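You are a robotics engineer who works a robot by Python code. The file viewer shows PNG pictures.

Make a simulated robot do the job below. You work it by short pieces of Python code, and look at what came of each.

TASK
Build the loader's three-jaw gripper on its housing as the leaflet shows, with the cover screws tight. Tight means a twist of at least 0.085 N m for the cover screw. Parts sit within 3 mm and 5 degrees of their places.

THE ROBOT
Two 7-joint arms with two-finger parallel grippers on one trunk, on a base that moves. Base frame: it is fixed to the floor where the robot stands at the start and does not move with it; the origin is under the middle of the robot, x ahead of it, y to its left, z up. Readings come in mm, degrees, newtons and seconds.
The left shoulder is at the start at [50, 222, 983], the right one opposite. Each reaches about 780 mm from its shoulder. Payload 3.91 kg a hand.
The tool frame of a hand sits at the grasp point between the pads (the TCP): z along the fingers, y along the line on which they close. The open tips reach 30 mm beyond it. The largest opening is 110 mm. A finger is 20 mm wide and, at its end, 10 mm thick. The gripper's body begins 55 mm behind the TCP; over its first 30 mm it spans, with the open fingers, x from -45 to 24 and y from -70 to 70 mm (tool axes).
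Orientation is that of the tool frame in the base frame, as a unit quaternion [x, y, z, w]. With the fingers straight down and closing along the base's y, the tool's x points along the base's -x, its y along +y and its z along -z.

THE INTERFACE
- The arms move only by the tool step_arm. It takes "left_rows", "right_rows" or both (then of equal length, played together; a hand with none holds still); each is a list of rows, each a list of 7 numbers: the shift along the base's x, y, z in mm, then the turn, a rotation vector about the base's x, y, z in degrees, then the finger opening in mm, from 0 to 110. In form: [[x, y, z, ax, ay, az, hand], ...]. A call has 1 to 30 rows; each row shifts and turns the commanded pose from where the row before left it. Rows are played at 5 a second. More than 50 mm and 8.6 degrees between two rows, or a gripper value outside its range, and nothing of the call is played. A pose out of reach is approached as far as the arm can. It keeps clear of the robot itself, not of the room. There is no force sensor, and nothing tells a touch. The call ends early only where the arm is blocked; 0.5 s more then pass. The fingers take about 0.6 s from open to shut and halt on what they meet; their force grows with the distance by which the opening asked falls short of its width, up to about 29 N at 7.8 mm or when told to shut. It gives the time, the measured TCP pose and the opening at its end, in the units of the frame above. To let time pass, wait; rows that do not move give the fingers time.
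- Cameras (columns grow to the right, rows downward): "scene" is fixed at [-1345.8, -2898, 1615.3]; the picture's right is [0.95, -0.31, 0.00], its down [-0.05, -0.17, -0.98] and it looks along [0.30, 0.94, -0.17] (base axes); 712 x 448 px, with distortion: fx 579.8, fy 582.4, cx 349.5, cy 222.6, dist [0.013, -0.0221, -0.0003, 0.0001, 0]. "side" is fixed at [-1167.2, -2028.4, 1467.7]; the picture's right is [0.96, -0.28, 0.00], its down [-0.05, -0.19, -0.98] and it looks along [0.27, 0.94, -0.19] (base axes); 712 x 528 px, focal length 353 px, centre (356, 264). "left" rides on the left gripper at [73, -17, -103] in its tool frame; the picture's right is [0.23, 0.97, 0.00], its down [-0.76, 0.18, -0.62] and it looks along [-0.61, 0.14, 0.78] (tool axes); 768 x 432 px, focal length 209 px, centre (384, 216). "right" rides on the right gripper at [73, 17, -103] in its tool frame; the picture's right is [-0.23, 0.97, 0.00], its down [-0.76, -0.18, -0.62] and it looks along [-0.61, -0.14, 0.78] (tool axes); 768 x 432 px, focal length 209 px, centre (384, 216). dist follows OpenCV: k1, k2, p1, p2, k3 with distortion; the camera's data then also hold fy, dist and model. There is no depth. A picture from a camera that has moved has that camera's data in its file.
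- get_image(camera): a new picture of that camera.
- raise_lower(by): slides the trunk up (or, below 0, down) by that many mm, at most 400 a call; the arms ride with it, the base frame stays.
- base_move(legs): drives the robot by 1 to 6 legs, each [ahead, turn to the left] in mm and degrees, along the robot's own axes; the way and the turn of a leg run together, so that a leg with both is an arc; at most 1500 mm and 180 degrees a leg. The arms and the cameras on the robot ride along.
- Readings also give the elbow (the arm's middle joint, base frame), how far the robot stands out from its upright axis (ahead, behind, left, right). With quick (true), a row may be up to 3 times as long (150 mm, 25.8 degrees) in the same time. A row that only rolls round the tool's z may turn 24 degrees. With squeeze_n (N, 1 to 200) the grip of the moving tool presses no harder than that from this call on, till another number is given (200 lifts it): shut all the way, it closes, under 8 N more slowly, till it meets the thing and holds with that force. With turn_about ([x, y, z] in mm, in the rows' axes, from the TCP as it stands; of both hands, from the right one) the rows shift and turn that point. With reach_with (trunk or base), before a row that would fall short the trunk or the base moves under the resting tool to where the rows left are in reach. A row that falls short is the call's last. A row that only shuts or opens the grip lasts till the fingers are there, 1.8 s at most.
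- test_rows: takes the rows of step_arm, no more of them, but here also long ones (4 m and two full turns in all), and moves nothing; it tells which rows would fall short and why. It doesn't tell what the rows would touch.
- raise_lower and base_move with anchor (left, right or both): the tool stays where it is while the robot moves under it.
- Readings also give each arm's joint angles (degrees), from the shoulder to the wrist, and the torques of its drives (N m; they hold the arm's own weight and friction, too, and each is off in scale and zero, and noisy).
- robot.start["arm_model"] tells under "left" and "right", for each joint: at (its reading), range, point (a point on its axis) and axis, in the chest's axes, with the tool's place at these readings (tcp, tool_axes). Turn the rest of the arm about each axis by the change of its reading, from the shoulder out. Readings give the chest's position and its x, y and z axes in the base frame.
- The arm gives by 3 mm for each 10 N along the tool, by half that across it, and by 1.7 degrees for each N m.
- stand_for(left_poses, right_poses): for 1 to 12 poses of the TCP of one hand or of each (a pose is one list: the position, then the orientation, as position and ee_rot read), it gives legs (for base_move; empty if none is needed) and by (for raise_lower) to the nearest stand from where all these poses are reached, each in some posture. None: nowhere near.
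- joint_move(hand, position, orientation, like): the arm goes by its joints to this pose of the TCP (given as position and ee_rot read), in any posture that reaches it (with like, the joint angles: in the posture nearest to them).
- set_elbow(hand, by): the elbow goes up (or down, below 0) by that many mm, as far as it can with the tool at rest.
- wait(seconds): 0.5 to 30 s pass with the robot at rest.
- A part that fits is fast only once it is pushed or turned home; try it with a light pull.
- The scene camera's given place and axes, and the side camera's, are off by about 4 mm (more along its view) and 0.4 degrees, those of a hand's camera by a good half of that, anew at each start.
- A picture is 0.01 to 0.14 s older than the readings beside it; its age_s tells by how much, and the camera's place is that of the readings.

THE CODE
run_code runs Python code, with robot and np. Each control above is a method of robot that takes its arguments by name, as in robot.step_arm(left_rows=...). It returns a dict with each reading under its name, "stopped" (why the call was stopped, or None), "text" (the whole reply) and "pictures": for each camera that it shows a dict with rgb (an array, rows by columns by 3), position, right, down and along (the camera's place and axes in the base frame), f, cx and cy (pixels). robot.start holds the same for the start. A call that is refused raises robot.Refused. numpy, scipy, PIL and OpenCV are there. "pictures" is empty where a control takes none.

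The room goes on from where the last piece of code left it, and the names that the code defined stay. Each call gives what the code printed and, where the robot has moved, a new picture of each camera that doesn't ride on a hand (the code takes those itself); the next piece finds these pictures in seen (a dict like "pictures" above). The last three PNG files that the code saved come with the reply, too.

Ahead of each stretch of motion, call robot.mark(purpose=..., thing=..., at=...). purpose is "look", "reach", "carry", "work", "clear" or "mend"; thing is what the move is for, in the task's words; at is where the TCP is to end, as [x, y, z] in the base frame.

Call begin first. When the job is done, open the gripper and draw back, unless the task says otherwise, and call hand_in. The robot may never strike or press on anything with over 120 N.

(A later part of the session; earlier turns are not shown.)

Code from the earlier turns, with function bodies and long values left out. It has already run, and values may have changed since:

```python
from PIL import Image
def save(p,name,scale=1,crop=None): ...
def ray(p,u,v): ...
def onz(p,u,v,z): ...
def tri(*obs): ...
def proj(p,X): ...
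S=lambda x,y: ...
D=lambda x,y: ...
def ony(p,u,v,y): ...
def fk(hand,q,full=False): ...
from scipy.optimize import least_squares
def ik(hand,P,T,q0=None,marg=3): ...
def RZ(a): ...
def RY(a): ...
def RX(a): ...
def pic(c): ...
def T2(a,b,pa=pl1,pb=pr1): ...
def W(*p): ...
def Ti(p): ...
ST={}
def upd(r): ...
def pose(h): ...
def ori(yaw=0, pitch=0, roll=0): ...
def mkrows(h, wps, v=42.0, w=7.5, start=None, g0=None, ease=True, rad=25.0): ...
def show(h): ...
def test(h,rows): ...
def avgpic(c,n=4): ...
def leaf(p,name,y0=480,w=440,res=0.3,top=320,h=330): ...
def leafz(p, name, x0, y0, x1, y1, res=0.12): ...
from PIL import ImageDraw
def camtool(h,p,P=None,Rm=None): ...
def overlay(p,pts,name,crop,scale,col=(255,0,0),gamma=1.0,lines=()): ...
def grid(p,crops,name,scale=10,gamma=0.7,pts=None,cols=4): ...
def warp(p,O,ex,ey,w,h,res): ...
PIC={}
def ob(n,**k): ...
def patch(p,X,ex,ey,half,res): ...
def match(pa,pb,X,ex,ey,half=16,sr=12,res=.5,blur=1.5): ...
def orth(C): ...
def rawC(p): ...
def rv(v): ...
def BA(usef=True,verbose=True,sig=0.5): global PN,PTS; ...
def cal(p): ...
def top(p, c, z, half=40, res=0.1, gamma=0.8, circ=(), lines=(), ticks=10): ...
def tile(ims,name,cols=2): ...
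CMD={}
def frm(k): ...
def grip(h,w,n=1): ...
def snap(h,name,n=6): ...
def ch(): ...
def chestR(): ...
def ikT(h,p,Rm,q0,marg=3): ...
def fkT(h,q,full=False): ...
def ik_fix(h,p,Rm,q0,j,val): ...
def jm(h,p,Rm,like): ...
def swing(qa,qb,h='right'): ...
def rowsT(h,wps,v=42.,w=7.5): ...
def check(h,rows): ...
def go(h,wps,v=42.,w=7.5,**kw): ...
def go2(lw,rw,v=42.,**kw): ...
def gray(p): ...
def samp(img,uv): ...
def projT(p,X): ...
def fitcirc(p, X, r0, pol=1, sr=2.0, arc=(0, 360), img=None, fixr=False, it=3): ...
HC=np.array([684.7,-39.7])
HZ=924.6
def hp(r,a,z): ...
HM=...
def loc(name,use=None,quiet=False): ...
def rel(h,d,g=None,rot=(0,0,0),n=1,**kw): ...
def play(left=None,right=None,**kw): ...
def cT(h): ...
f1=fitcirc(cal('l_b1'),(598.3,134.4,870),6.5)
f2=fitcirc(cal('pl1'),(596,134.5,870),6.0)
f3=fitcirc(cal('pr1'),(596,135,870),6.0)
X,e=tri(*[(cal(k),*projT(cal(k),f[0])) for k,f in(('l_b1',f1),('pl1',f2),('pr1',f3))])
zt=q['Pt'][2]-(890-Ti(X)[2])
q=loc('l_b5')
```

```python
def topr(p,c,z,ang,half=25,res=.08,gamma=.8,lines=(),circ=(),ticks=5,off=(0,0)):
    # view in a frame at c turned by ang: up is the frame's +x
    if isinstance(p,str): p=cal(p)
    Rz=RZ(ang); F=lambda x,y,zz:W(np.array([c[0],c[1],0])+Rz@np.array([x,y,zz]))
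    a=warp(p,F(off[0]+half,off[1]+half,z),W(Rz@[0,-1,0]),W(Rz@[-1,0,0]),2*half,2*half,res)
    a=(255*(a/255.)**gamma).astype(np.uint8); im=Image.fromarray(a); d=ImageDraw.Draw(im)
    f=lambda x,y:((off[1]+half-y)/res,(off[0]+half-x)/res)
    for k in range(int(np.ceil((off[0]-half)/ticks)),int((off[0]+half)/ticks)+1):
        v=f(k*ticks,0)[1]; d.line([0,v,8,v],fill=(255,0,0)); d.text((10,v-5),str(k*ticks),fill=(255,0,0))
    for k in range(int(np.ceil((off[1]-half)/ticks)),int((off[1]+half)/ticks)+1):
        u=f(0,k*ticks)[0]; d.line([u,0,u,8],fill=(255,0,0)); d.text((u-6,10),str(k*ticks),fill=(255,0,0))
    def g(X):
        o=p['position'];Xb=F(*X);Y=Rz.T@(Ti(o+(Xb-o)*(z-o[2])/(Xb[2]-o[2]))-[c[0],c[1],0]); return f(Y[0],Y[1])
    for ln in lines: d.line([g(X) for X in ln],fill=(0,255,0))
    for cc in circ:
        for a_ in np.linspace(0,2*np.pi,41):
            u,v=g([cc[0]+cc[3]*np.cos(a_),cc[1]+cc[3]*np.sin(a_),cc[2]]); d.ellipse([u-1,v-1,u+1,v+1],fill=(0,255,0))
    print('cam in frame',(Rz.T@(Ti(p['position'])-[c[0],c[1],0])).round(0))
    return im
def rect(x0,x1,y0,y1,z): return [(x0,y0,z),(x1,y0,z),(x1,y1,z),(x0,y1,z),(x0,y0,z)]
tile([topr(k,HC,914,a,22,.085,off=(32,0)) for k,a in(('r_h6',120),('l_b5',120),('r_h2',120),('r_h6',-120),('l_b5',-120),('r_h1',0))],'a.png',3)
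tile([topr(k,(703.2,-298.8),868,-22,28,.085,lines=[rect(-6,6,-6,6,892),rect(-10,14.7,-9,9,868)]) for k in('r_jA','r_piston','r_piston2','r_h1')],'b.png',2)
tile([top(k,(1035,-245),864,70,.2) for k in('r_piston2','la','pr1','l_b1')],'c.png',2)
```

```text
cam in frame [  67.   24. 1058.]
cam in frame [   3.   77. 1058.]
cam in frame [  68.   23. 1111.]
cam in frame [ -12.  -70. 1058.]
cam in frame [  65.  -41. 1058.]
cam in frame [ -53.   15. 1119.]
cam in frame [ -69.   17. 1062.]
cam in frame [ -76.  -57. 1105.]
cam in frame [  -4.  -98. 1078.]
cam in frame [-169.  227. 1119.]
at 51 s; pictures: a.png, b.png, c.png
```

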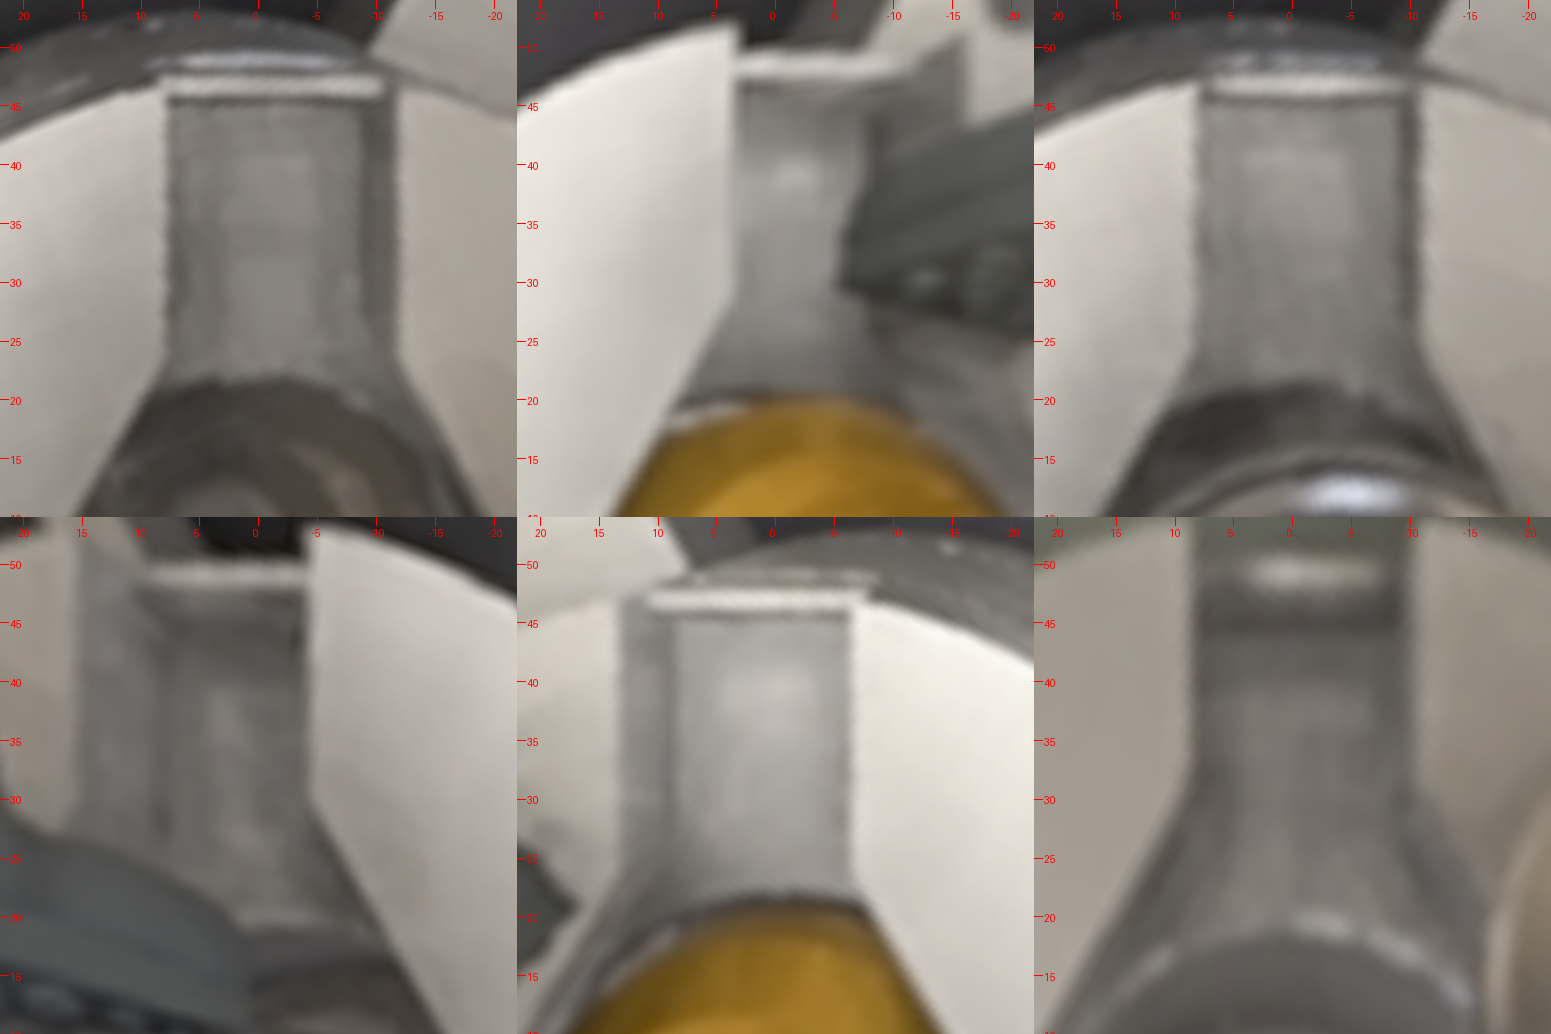

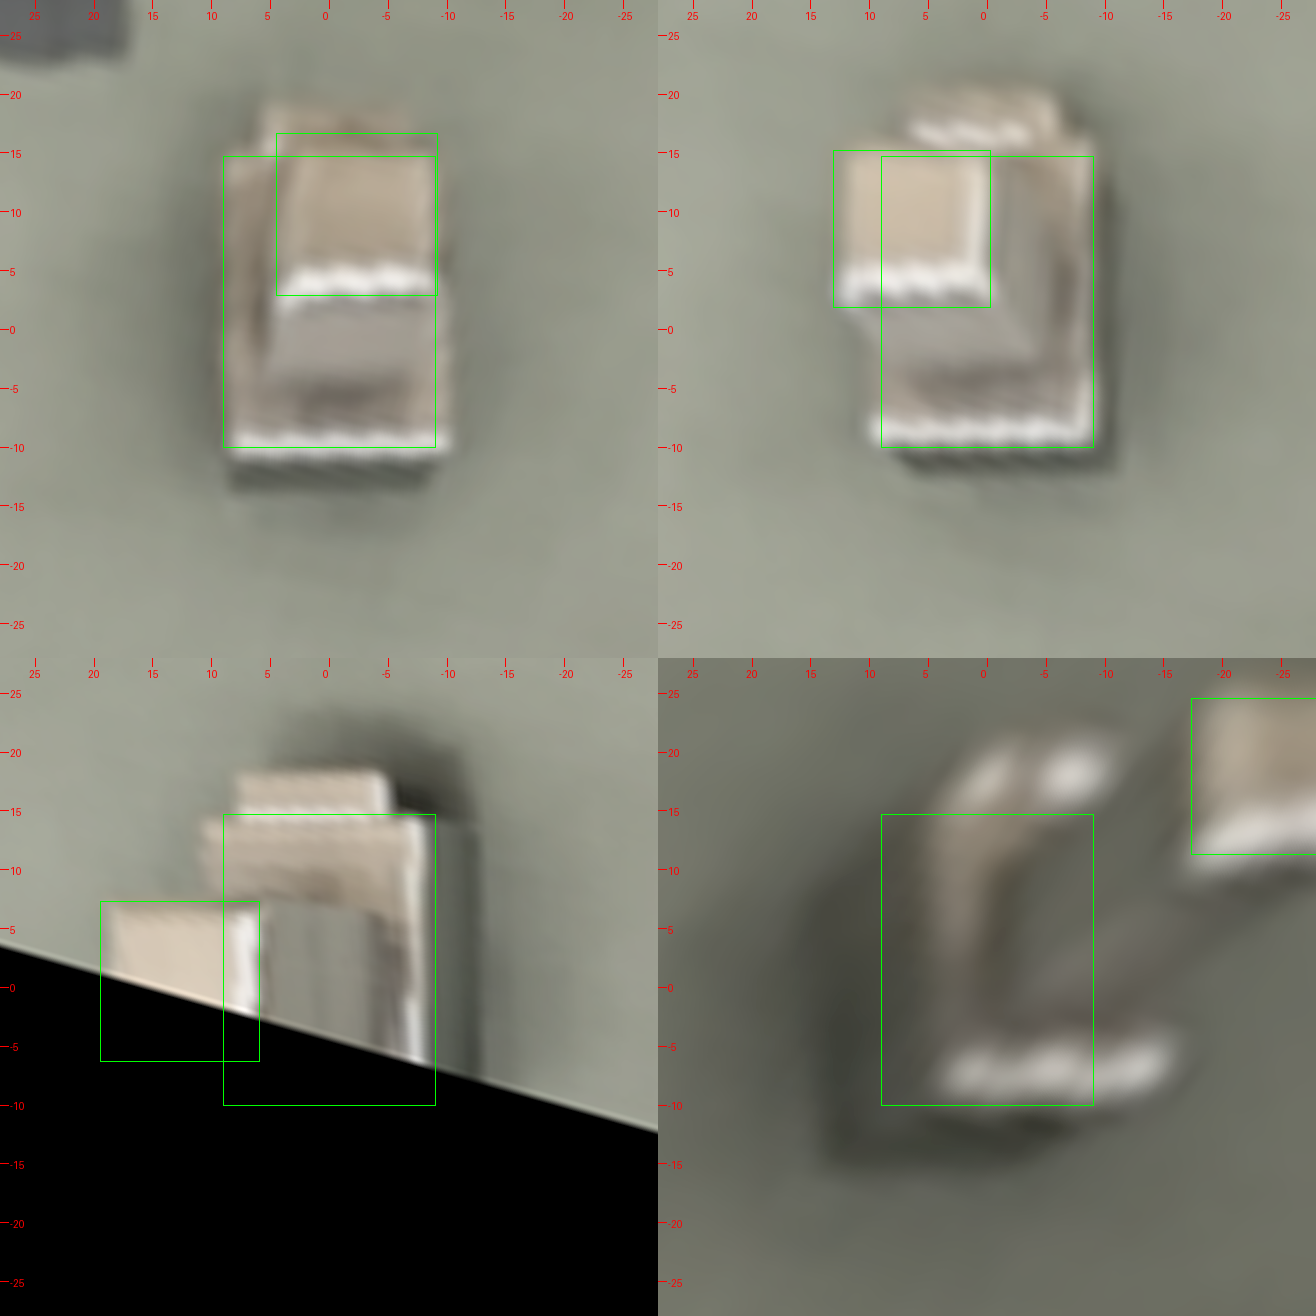

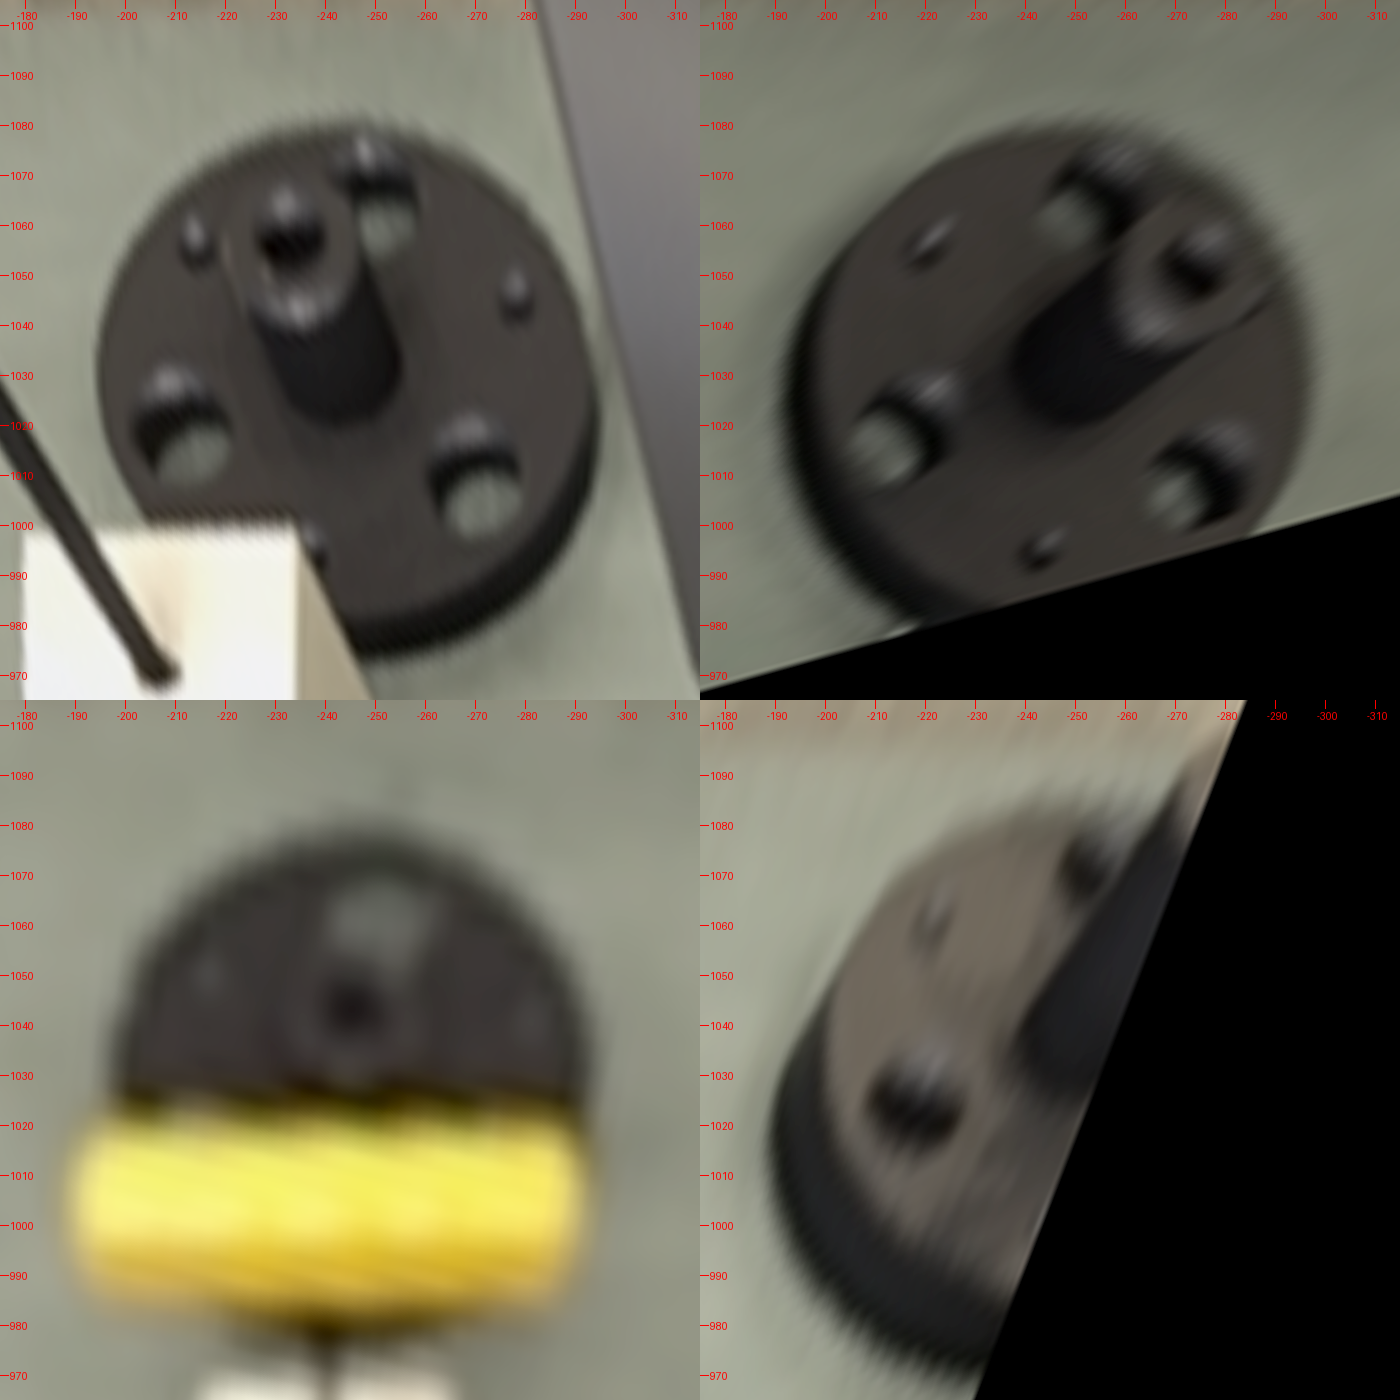

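```python
CMD['left'][0]=CMD['left'][0]+W(-0.8,-0.4,-0.3)
robot.mark(purpose='reach',thing='two jaws',at=list(W(703,-299,904)))
c=cT('left'); d=cT('right')
go2([((c[0],c[1],995),None,46),((735,170,990),ori(85),36),((768.5,260,945),ori(114),32)],
    [((d[0],d[1]+0.8,930),None,30),((d[0],d[1]+0.8,904),None,28)])
snap('left','l_jB'); snap('right','r_jA2')
JL=[rect(-6,6,-6,6,892),rect(-10.3,14.7,-9,9,870)]
tile([topr('l_jB',(768.5,260),870,114,28,.085,lines=JL),topr('r_jA2',(703.2,-298.8),870,-22,28,.085,lines=JL)],'a.png',2)
```

```text
left T [767.9 260.6 945.2] yaw,pitch,roll [113.6  -0.   -0.2] w 32.5 q [ 89.  52. -86. 101. -90.  93. -17.] t 55.2
right T [ 703.4 -299.6  905.4] yaw,pitch,roll [-22.   -0.1   0.2] w 28.2 q [  82.   72.  -85.  114.  -94.   88. -116.] t 55.2
   meas-cmd [-0.6  0.6  0.2] rot [ 0.  -0.2 -0.4]
   meas-cmd [-0.6 -1.4  1.4] rot [ 0.2 -0.  -0. ]
l_jB cam-tcp [768.89 260.71 943.66] ypr [113.72  -0.01  -0.15] minus cmd [ 0.4  0.7 -1.3]
r_jA2 cam-tcp [ 703.46 -298.56  904.11] ypr [-22.08  -0.04   0.19] minus cmd [-0.5 -0.4  0.1]
cam in frame [ -74.  -17. 1046.]
cam in frame [ -69.   18. 1001.]
at 55 s; pictures: scene, side, a.png
```

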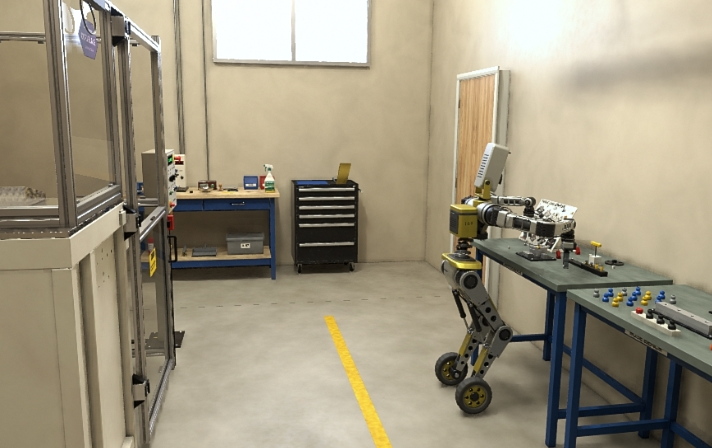

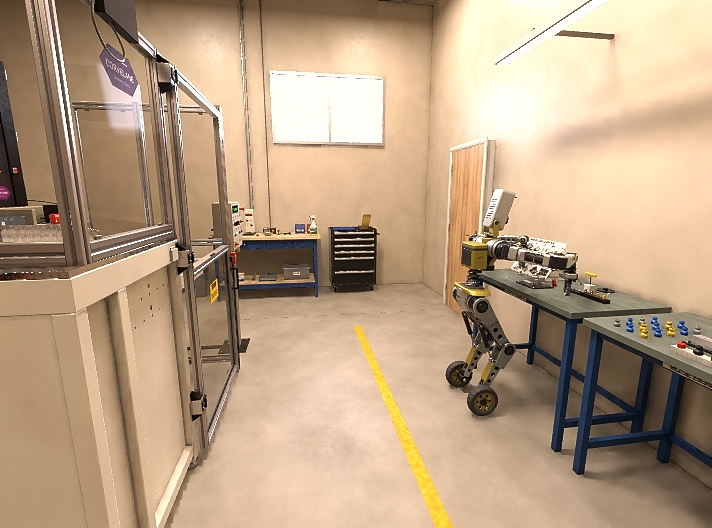

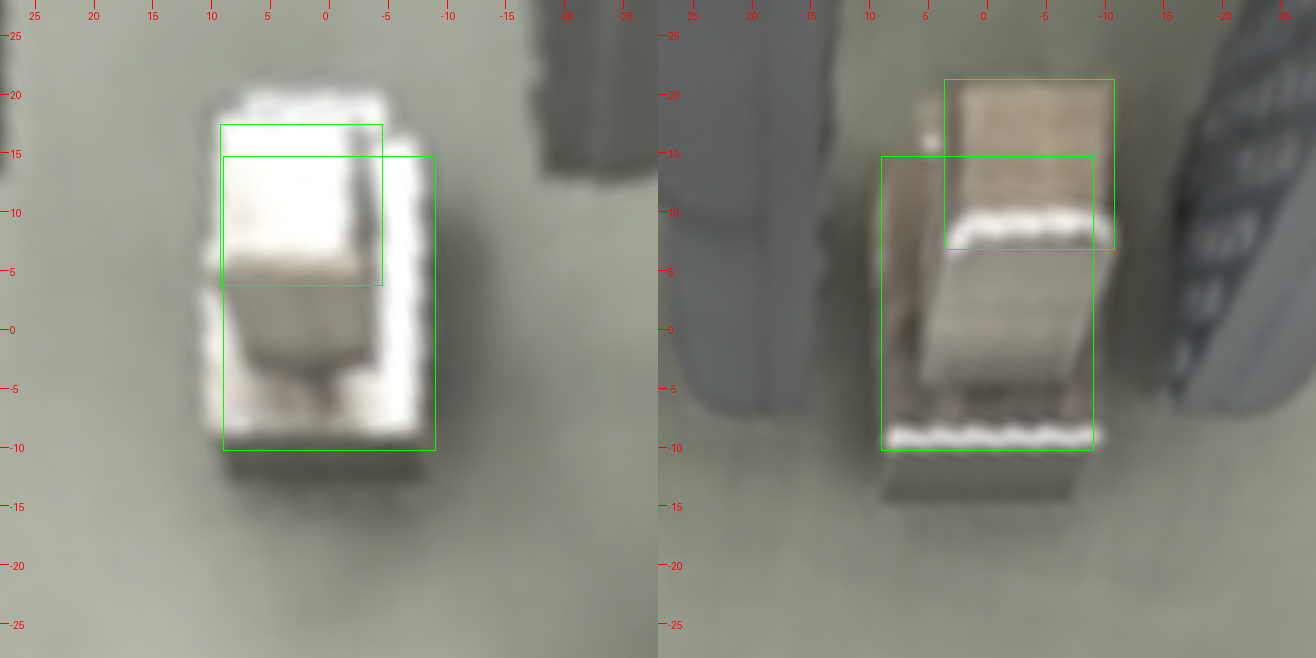

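```python
c=cT('left')
lw=rowsT('left',[((c[0]-2,c[1]-.4,925),ori(113.5),30),((c[0]-2,c[1]-.4,904.5),None,28)],v=20)
play(left=lw)
snap('left','l_jB2')
play(left=grip('left',0),right=grip('right',0),squeeze_n=20)
assert 10<ST['left_gripper_width']<13 and 10<ST['right_gripper_width']<13
snap('left','l_jB3');snap('right','r_jA3')
tg=hp(35.4,120,0)
robot.mark(purpose='carry',thing='a jaw',at=list(W(tg[0],tg[1],976)))
go('right',[((702,-292,945),None,None),((692,-220,1000),ori(-32),None),((670,-40,1005),ori(-58),None),((tg[0],tg[1],1000),ori(-60),None),((tg[0],tg[1],976),None,None)])
snap('right','r_jA4'); q=loc('r_jA4')
def jawlines(dz,r=35.4): # frame at the housing centre, x outward
    return [rect(r-6,r+6,-6,6,892+dz),rect(r-14.7,r+10.3,-9,9,870+dz),rect(r-14.7,r+10.3,-9,9,857.6+dz),[(25,9.25,HZ),(49,9.25,HZ)],[(25,-9.25,HZ),(49,-9.25,HZ)]]
dz=q['Pt'][2]-904.2
tile([topr(q,HC,870+dz,120,22,.07,off=(36,0),lines=jawlines(dz)),topr(q,HC,870+dz,120,22,.07,off=(36,0))],'a.png')
save(q,'r.png',5,(304,100,464,260))
```

```text
left T [767.4 259.4 905.2] yaw,pitch,roll [113.3  -0.1  -0.1] w 27.6 q [ 85.  52. -88. 101. -94.  88. -17.] t 56.6
   meas-cmd [ 0.9 -0.2  0.7] rot [-0.1 -0.1 -0.2]
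l_jB2 cam-tcp [767.66 260.45 906.46] ypr [113.44  -0.    -0.16] minus cmd [1.2 0.8 2. ]
left T [767.4 259.3 905.2] yaw,pitch,roll [113.3  -0.1  -0.1] w 11.4 q [ 85.  52. -88. 101. -94.  88. -17.] t 57.8
right T [ 703.5 -299.5  905.4] yaw,pitch,roll [-22.    0.1   0.3] w 11.3 q [  82.   72.  -85.  114.  -94.   88. -116.] t 57.8
   meas-cmd [ 0.9 -0.3  0.7] rot [-0.1 -0.1 -0.2]
   meas-cmd [-0.5 -1.3  1.4] rot [ 0.2 -0.1 -0. ]
l_jB3 cam-tcp [767.66 260.33 906.46] ypr [113.44  -0.01  -0.15] minus cmd [1.2 0.7 2. ]
r_jA3 cam-tcp [ 703.61 -298.39  904.12] ypr [-22.06  -0.02   0.22] minus cmd [-0.4 -0.2  0.1]
right T [666.2  -9.2 976.5] yaw,pitch,roll [-59.9  -0.   -0.2] w 11.3 q [ 93.  23. -85. 113. -86.  94. -30.] t 60.3
   meas-cmd [-0.8 -0.2  0.5] rot [-0.1  0.2  0.1]
r_jA4 cam-tcp [665.47  -9.47 974.77] ypr [-59.97   0.03  -0.04] minus cmd [-1.5 -0.4 -1.2]
loc r_jA4 ['hBL', 'fL'] shift [ 1.02 -0.36  0.37] res px 0.5 TCP [666.45  -9.86 975.14] minus cmd [-0.55 -0.81 -0.86]
cam in frame [ 104.  -17. 1072.]
cam in frame [ 104.  -17. 1072.]
at 60 s; pictures: scene, side, a.png, r.png
```

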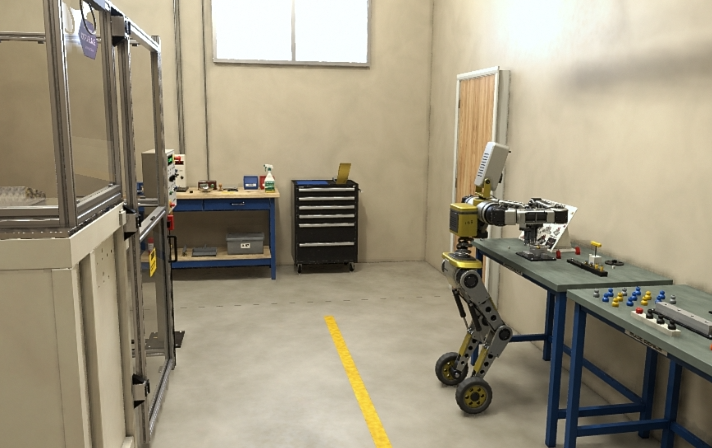

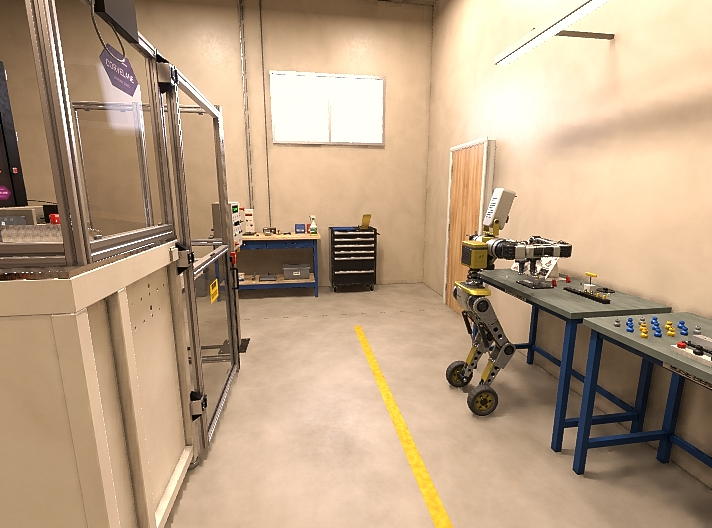

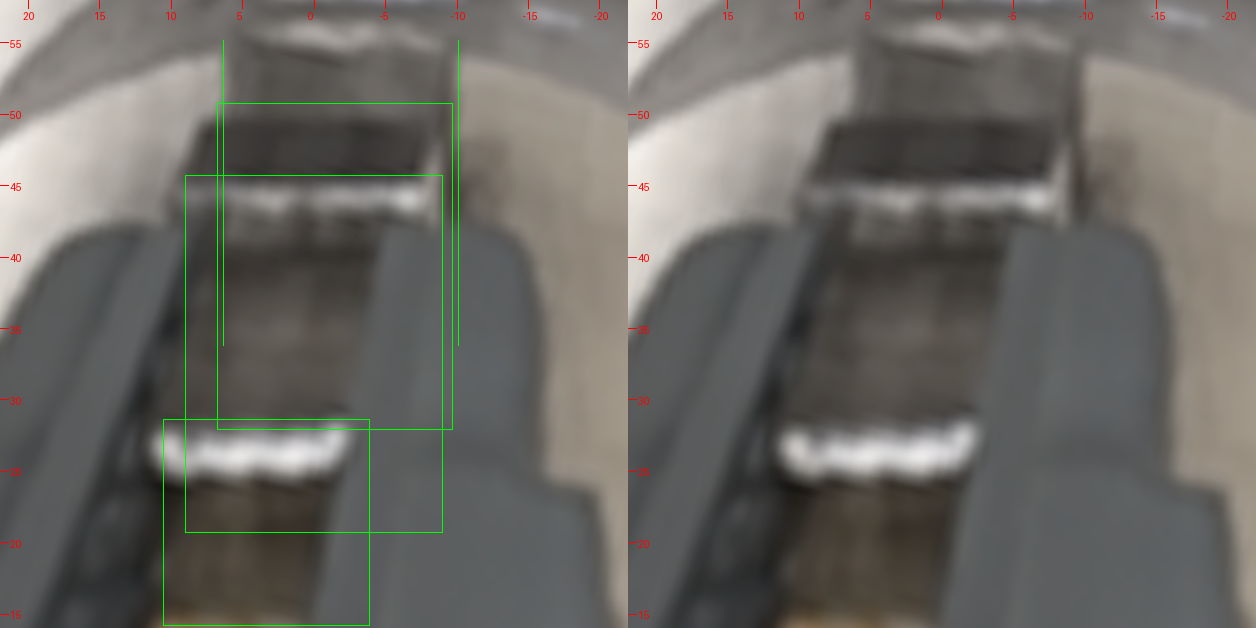

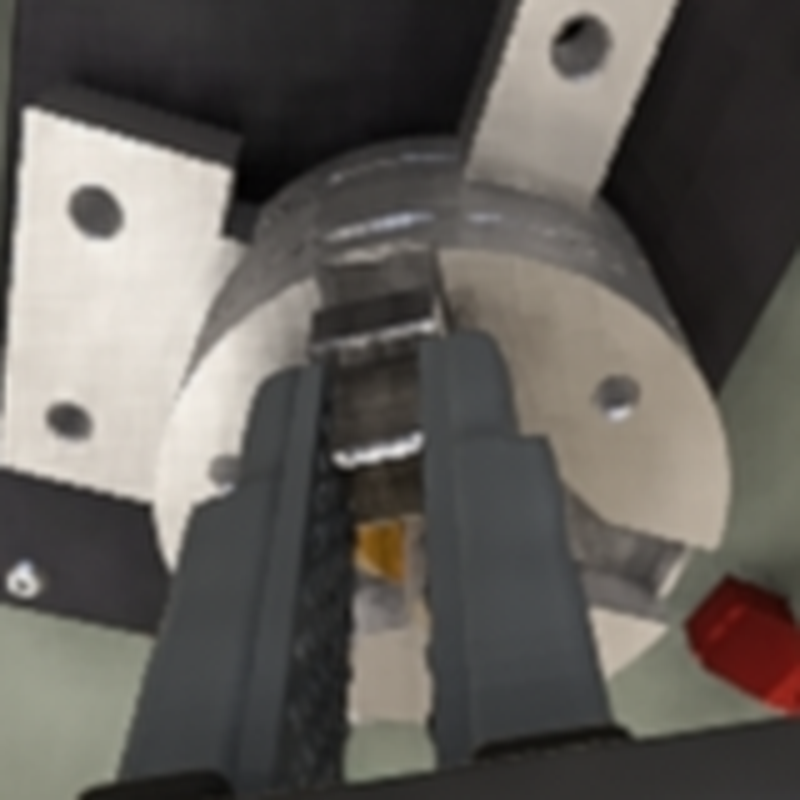

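```python
def loc(name,use=None,quiet=False,skip=()):
    PN.pop(name,None)
    for it in range(2):
        p=cal(name); ob_=[]
        for n,(X,r0) in HM.items():
            if (use and n not in use) or n in skip: continue
            uv=projT(p,X)
            if not(12<uv[0]<756 and 12<uv[1]<300): continue
            f=fitcirc(p,X,r0,sr=2.8 if it==0 else 1.3)
            if f and f[2]>(.6 if it==0 else .7) and abs(f[1]-r0)<.6 and f[3]>18 and np.linalg.norm(f[0]-X)<(3.5 if it==0 else 1.2): ob_.append((n,X,projT(p,f[0])))
        if not ob_: print('loc: no holes'); PN.pop(name,None); return cal(name)
        def res(x):
            PN[name]=x; q=cal(name)
            return np.r_[np.ravel([(projT(q,X)-uv)/.15 for n,X,uv in ob_]),x/[.8,.8,.8,.08,.08,.1]]
        s=least_squares(res,np.zeros(6),loss='soft_l1'); PN[name]=s.x; q=cal(name)
    if not quiet: print('loc',name,[o[0] for o in ob_],'shift',Ti(s.x[:3]),'res px',np.round(np.abs(s.fun[:-6]).max()*.15,2),'TCP',Ti(q['Pt']),'minus cmd',Ti(q['Pt']-PIC[name]['cmd'][0]))
    return q
q=loc('r_jA4')
def inframe(P,ang): return RZ(ang).T@(Ti(P)-[*HC,0])
print(inframe(q['Pt'],120))
dz=q['Pt'][2]-904.2
tile([topr(q,HC,870+dz,120,22,.07,off=(40,0),lines=jawlines(dz)),topr(q,HC,857.6+dz,120,22,.07,off=(40,0))],'a.png')
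```

```text
loc r_jA4 ['hBL', 'fR', 'fL', 'sL'] shift [ 0.86 -0.12  0.81] res px 0.56 TCP [666.43  -9.56 975.57] minus cmd [-0.57 -0.51 -0.43]
[ 35.24   0.75 975.57]
cam in frame [ 105.  -17. 1072.]
cam in frame [ 105.  -17. 1072.]
at 60 s; pictures: a.png
```

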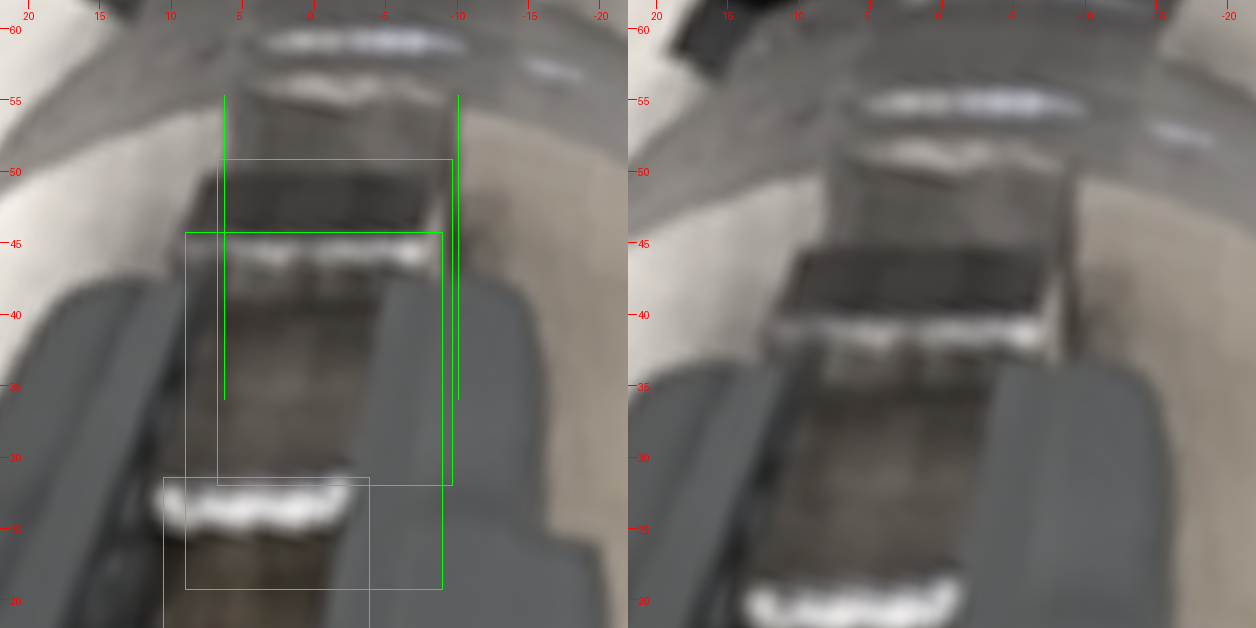

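```python
def relf(h,ang,d,**kw): return rel(h,RZ(ang)@np.array(d,float),**kw)
relf('right',120,(0.8,-1.1,-3))
snap('right','r_jA5'); q=loc('r_jA5'); print(inframe(q['Pt'],120))
dz=q['Pt'][2]-904.2
tile([topr(q,HC,870+dz,120,22,.07,off=(40,0),lines=jawlines(dz)),topr(q,HC,857.6+dz,120,22,.07,off=(40,0))],'a.png')
```

```text
right T [667.1 -10.  973.5] yaw,pitch,roll [-59.9  -0.   -0.2] w 11.3 q [ 92.  22. -86. 112. -86.  94. -30.] t 60.7
   meas-cmd [-0.4 -2.2  0.5] rot [-0.1  0.2  0.1]
r_jA5 cam-tcp [666.75 -10.1  974.21] ypr [-60.07   0.05  -0.1 ] minus cmd [-0.8 -2.3  1.2]
loc r_jA5 ['hBL', 'fR', 'fL', 'sL'] shift [ 0.74  1.09 -1.51] res px 0.36 TCP [667.61  -8.91 972.65] minus cmd [ 0.06 -1.11 -0.35]
[ 35.21  -0.59 972.65]
cam in frame [ 105.  -18. 1069.]
cam in frame [ 105.  -18. 1069.]
at 61 s; pictures: scene, side, a.png
```

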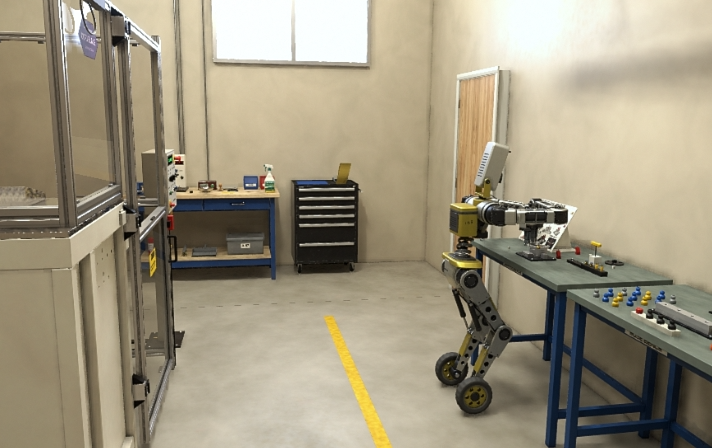

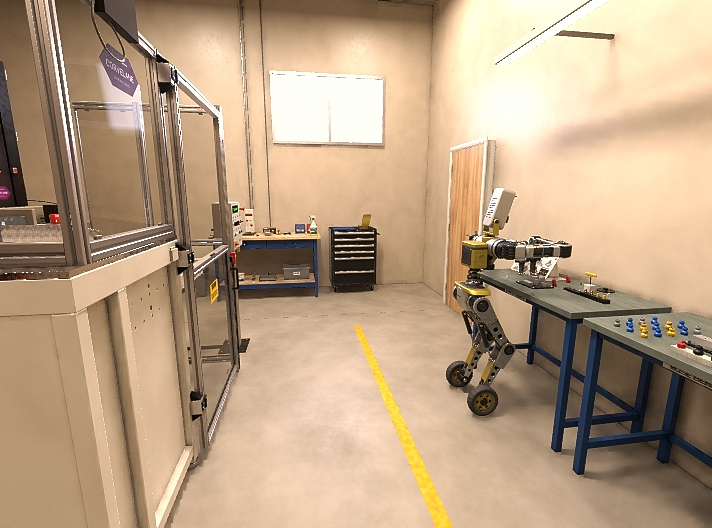

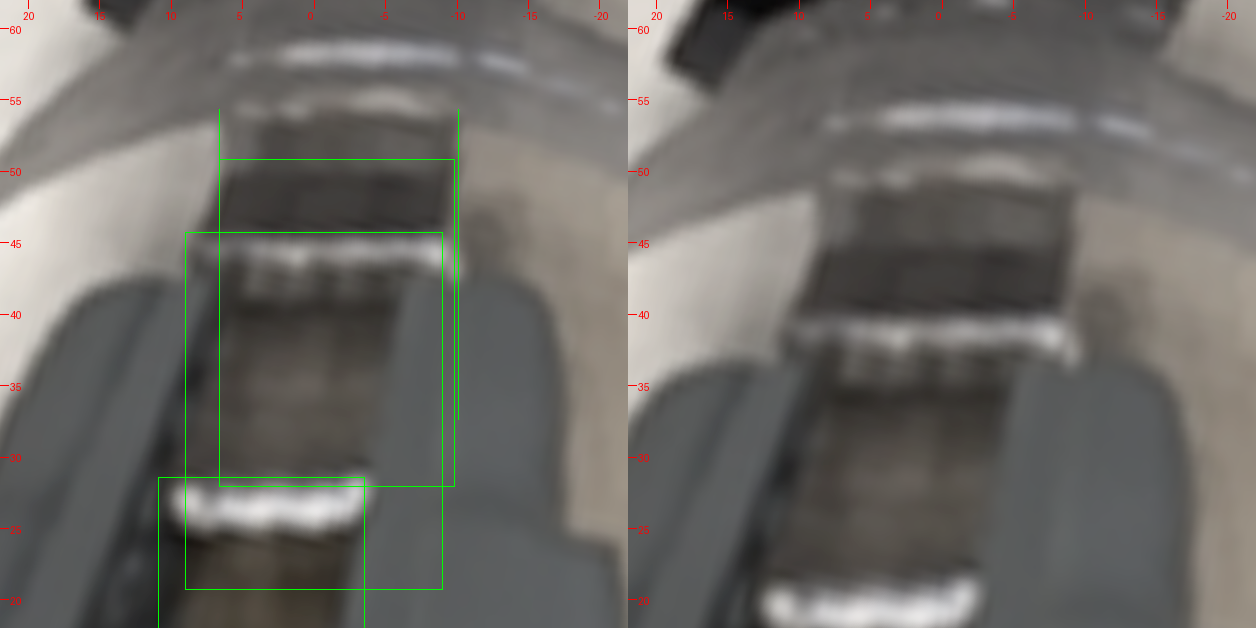

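```python
d0=W(RZ(120)@np.array([0.4,0.25,-2.5]))
play(right=[[*d0,0,0,0,0.]]+[[0,0,-4.2,0,0,0,0.]]*3)
snap('right','r_jA6'); q=loc('r_jA6'); print(inframe(q['Pt'],120))
dz=q['Pt'][2]-904.2
tile([topr(q,HC,870+dz,120,22,.07,off=(40,0),lines=jawlines(dz)),topr(q,HC,HZ,120,22,.07,off=(40,0))],'a.png')
```

```text
right T [667.6 -10.4 958.8] yaw,pitch,roll [-60.1   0.2  -0.1] w 11.3 q [ 91.  22. -87. 113. -88.  93. -30.] t 61.8
   meas-cmd [ 0.4 -2.8  0.9] rot [-0.3 -0.  -0.1]
r_jA6 cam-tcp [667.33 -10.02 959.04] ypr [-59.97   0.23  -0.13] minus cmd [ 0.2 -2.4  1.1]
loc r_jA6 ['fR', 'fL', 'sL'] shift [ 0.27  0.7  -0.87] res px 0.22 TCP [667.56  -9.28 958.13] minus cmd [ 0.43 -1.7   0.23]
[ 34.92  -0.37 958.13]
cam in frame [ 105.  -18. 1054.]
cam in frame [ 105.  -18. 1054.]
at 62 s; pictures: scene, side, a.png
```

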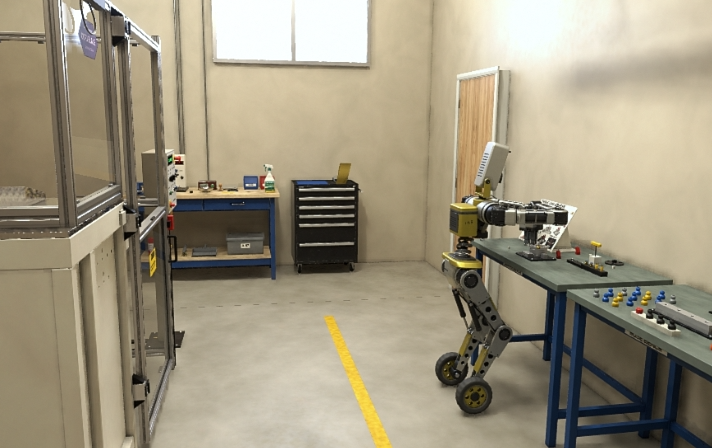

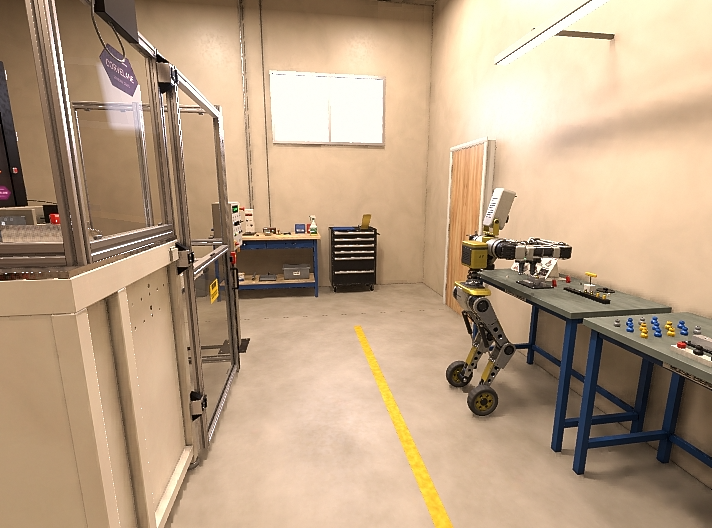

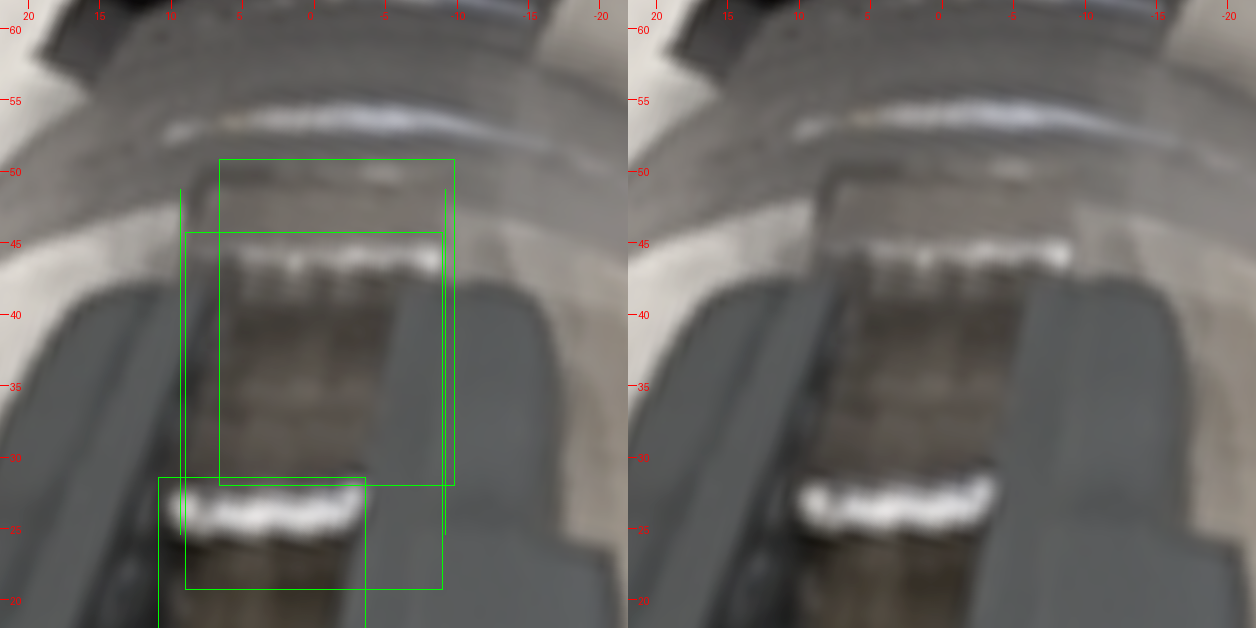

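```python
robot.mark(purpose='work',thing='a jaw',at=list(W(667.3,-9.3,957)))
relf('right',120,(-0.6,0,-2))
snap('right','r_jA7'); q=loc('r_jA7'); print(inframe(q['Pt'],120))
robot.mark(purpose='clear',thing='a jaw',at=list(W(667.3,-9.3,1000)))
rel('right',(0,0,2.5),g=26)
snap('right','r_jA8'); q=loc('r_jA8'); print(inframe(q['Pt'],120))
tile([topr(q,HC,HZ,120,25,.07,off=(33,0),lines=jawlines(54.2,34.8)),topr(q,HC,HZ,120,25,.07,off=(33,0))],'a.png')
```

```text
right T [666.9 -11.  957.5] yaw,pitch,roll [-59.9  -0.    0. ] w 11.3 q [ 91.  23. -87. 113. -88.  93. -30.] t 62.3
   meas-cmd [-0.5 -2.9  1.6] rot [0.  0.  0.1]
r_jA7 cam-tcp [667.16 -11.32 958.59] ypr [-59.94   0.14  -0.02] minus cmd [-0.3 -3.2  2.7]
loc r_jA7 ['hBL', 'fR', 'fL', 'sL'] shift [ 0.12  2.06 -1.57] res px 0.5 TCP [667.49  -9.14 956.97] minus cmd [ 0.06 -1.04  1.07]
[ 35.07  -0.38 956.97]
right T [667.4  -9.9 958.5] yaw,pitch,roll [-59.9  -0.    0. ] w 26.1 q [ 91.  22. -87. 113. -88.  93. -30.] t 63.0
   meas-cmd [-0.  -1.8  0.1] rot [0.  0.  0.1]
r_jA8 cam-tcp [666.51 -10.26 959.71] ypr [-60.02   0.01   0.03] minus cmd [-0.9 -2.2  1.3]
loc r_jA8 ['fR', 'fL', 'sL'] shift [ 0.43  1.61 -1.69] res px 0.13 TCP [667.24  -8.55 958.01] minus cmd [-0.19 -0.45 -0.39]
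[ 35.71  -0.46 958.01]
cam in frame [ 105.  -18. 1055.]
cam in frame [ 105.  -18. 1055.]
at 63 s; pictures: scene, side, a.png
```

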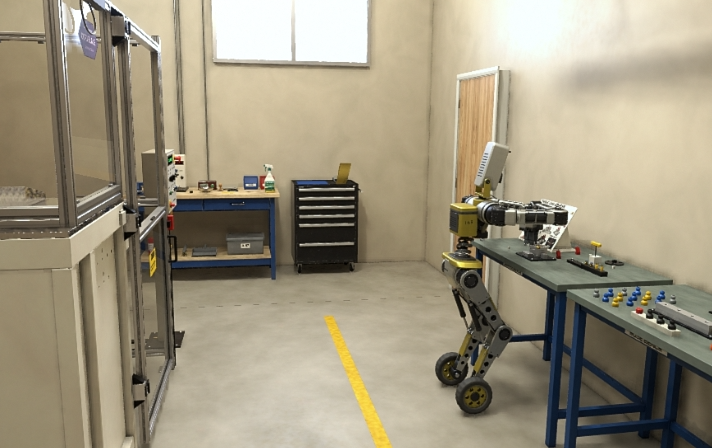

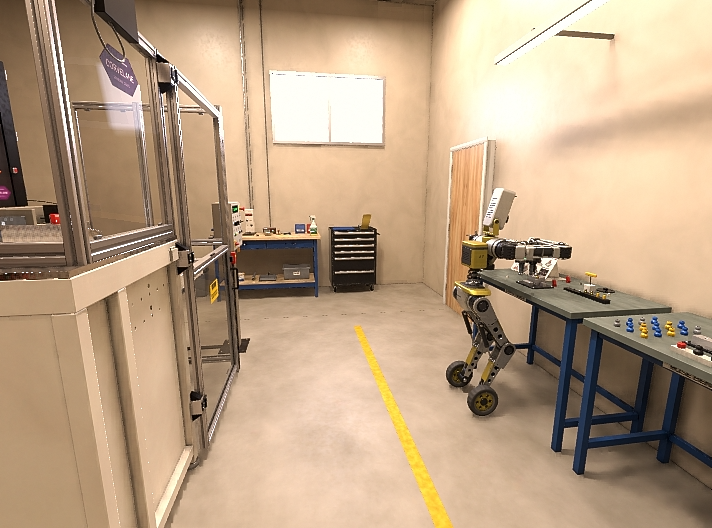

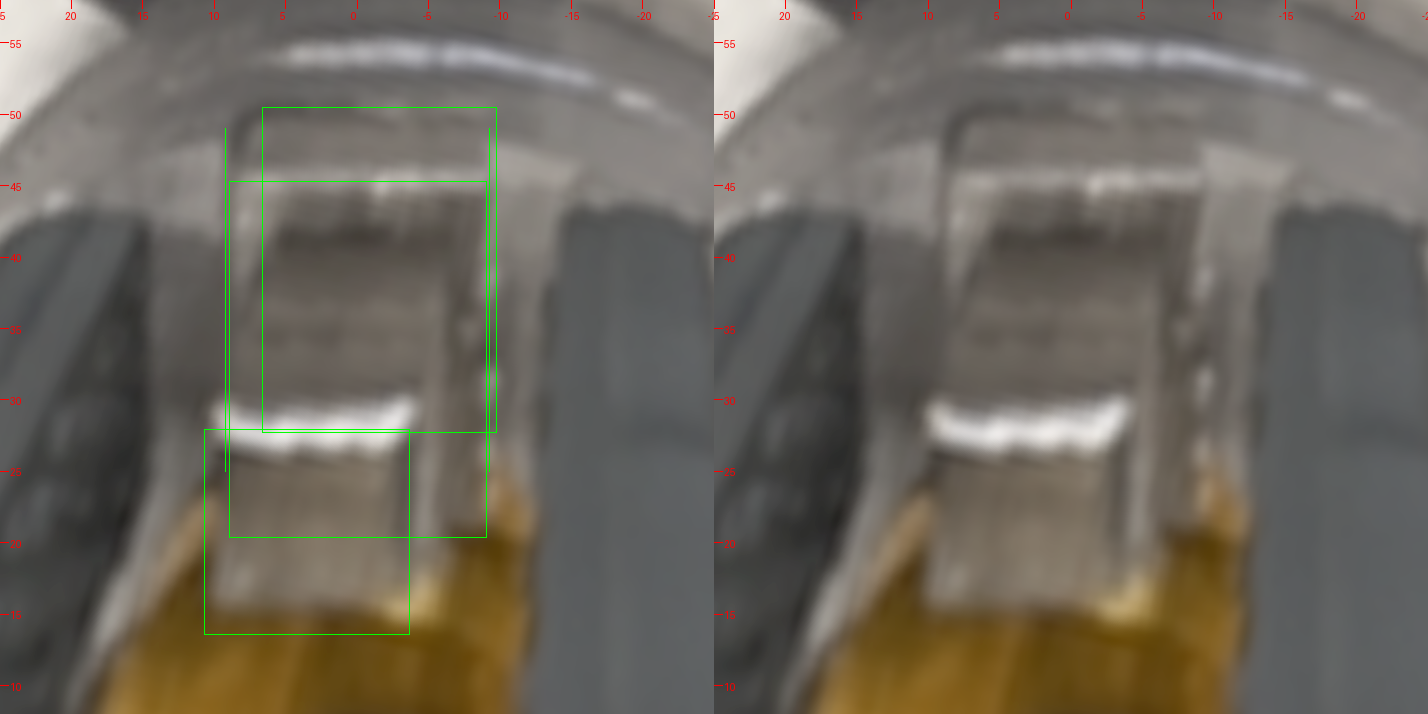

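```python
c=cT('right')
go('right',[((c[0],c[1],1000),None,32),((690,-90,1030),ori(-52),40),((740,-320,1050),ori(-30),50)])
tg=hp(35.0,-120,0)
robot.mark(purpose='carry',thing='a jaw',at=list(W(tg[0],tg[1],976)))
go('left',[((760,250,950),None,None),((725,150,1002),ori(95),None),((675,-50,1005),ori(62),None),((tg[0],tg[1],998),ori(60.2),None),((tg[0],tg[1],975.5),None,None)])
snap('left','l_jB4'); q=loc('l_jB4'); print(inframe(q['Pt'],-120))
dz=q['Pt'][2]-905.3
tile([topr(q,HC,870+dz,-120,22,.07,off=(40,0),lines=jawlines(dz,35)),topr(q,HC,857.6+dz,-120,22,.07,off=(40,0))],'a.png')
save(q,'r.png',5,(304,100,464,260))
```

```text
right T [ 739.4 -323.6 1052.3] yaw,pitch,roll [-30.1   0.3  -0. ] w 50.0 q [  96.   65.  -76.  100.  -84.  109. -115.] t 65.6
   meas-cmd [-0.6 -3.6  2.3] rot [-0.2 -0.2 -0.1]
left T [667.7 -73.  975.6] yaw,pitch,roll [60.  -0.3 -0.3] w 11.4 q [ 93.  -1. -86.  92. -87.  94. -27.] t 68.3
   meas-cmd [ 0.5 -3.   0.1] rot [-0.3 -0.1 -0.2]
l_jB4 cam-tcp [666.44 -70.16 975.11] ypr [59.92 -0.26 -0.24] minus cmd [-0.8 -0.1 -0.4]
loc l_jB4 ['hF', 'hBR', 'fR', 'fL', 'sR'] shift [ 1.29 -0.79  0.06] res px 0.22 TCP [667.64 -70.99 975.11] minus cmd [ 0.44 -0.98 -0.39]
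[ 35.63   0.87 975.11]
cam in frame [ 110.   17. 1078.]
cam in frame [ 110.   17. 1078.]
at 68 s; pictures: scene, side, a.png, r.png
```

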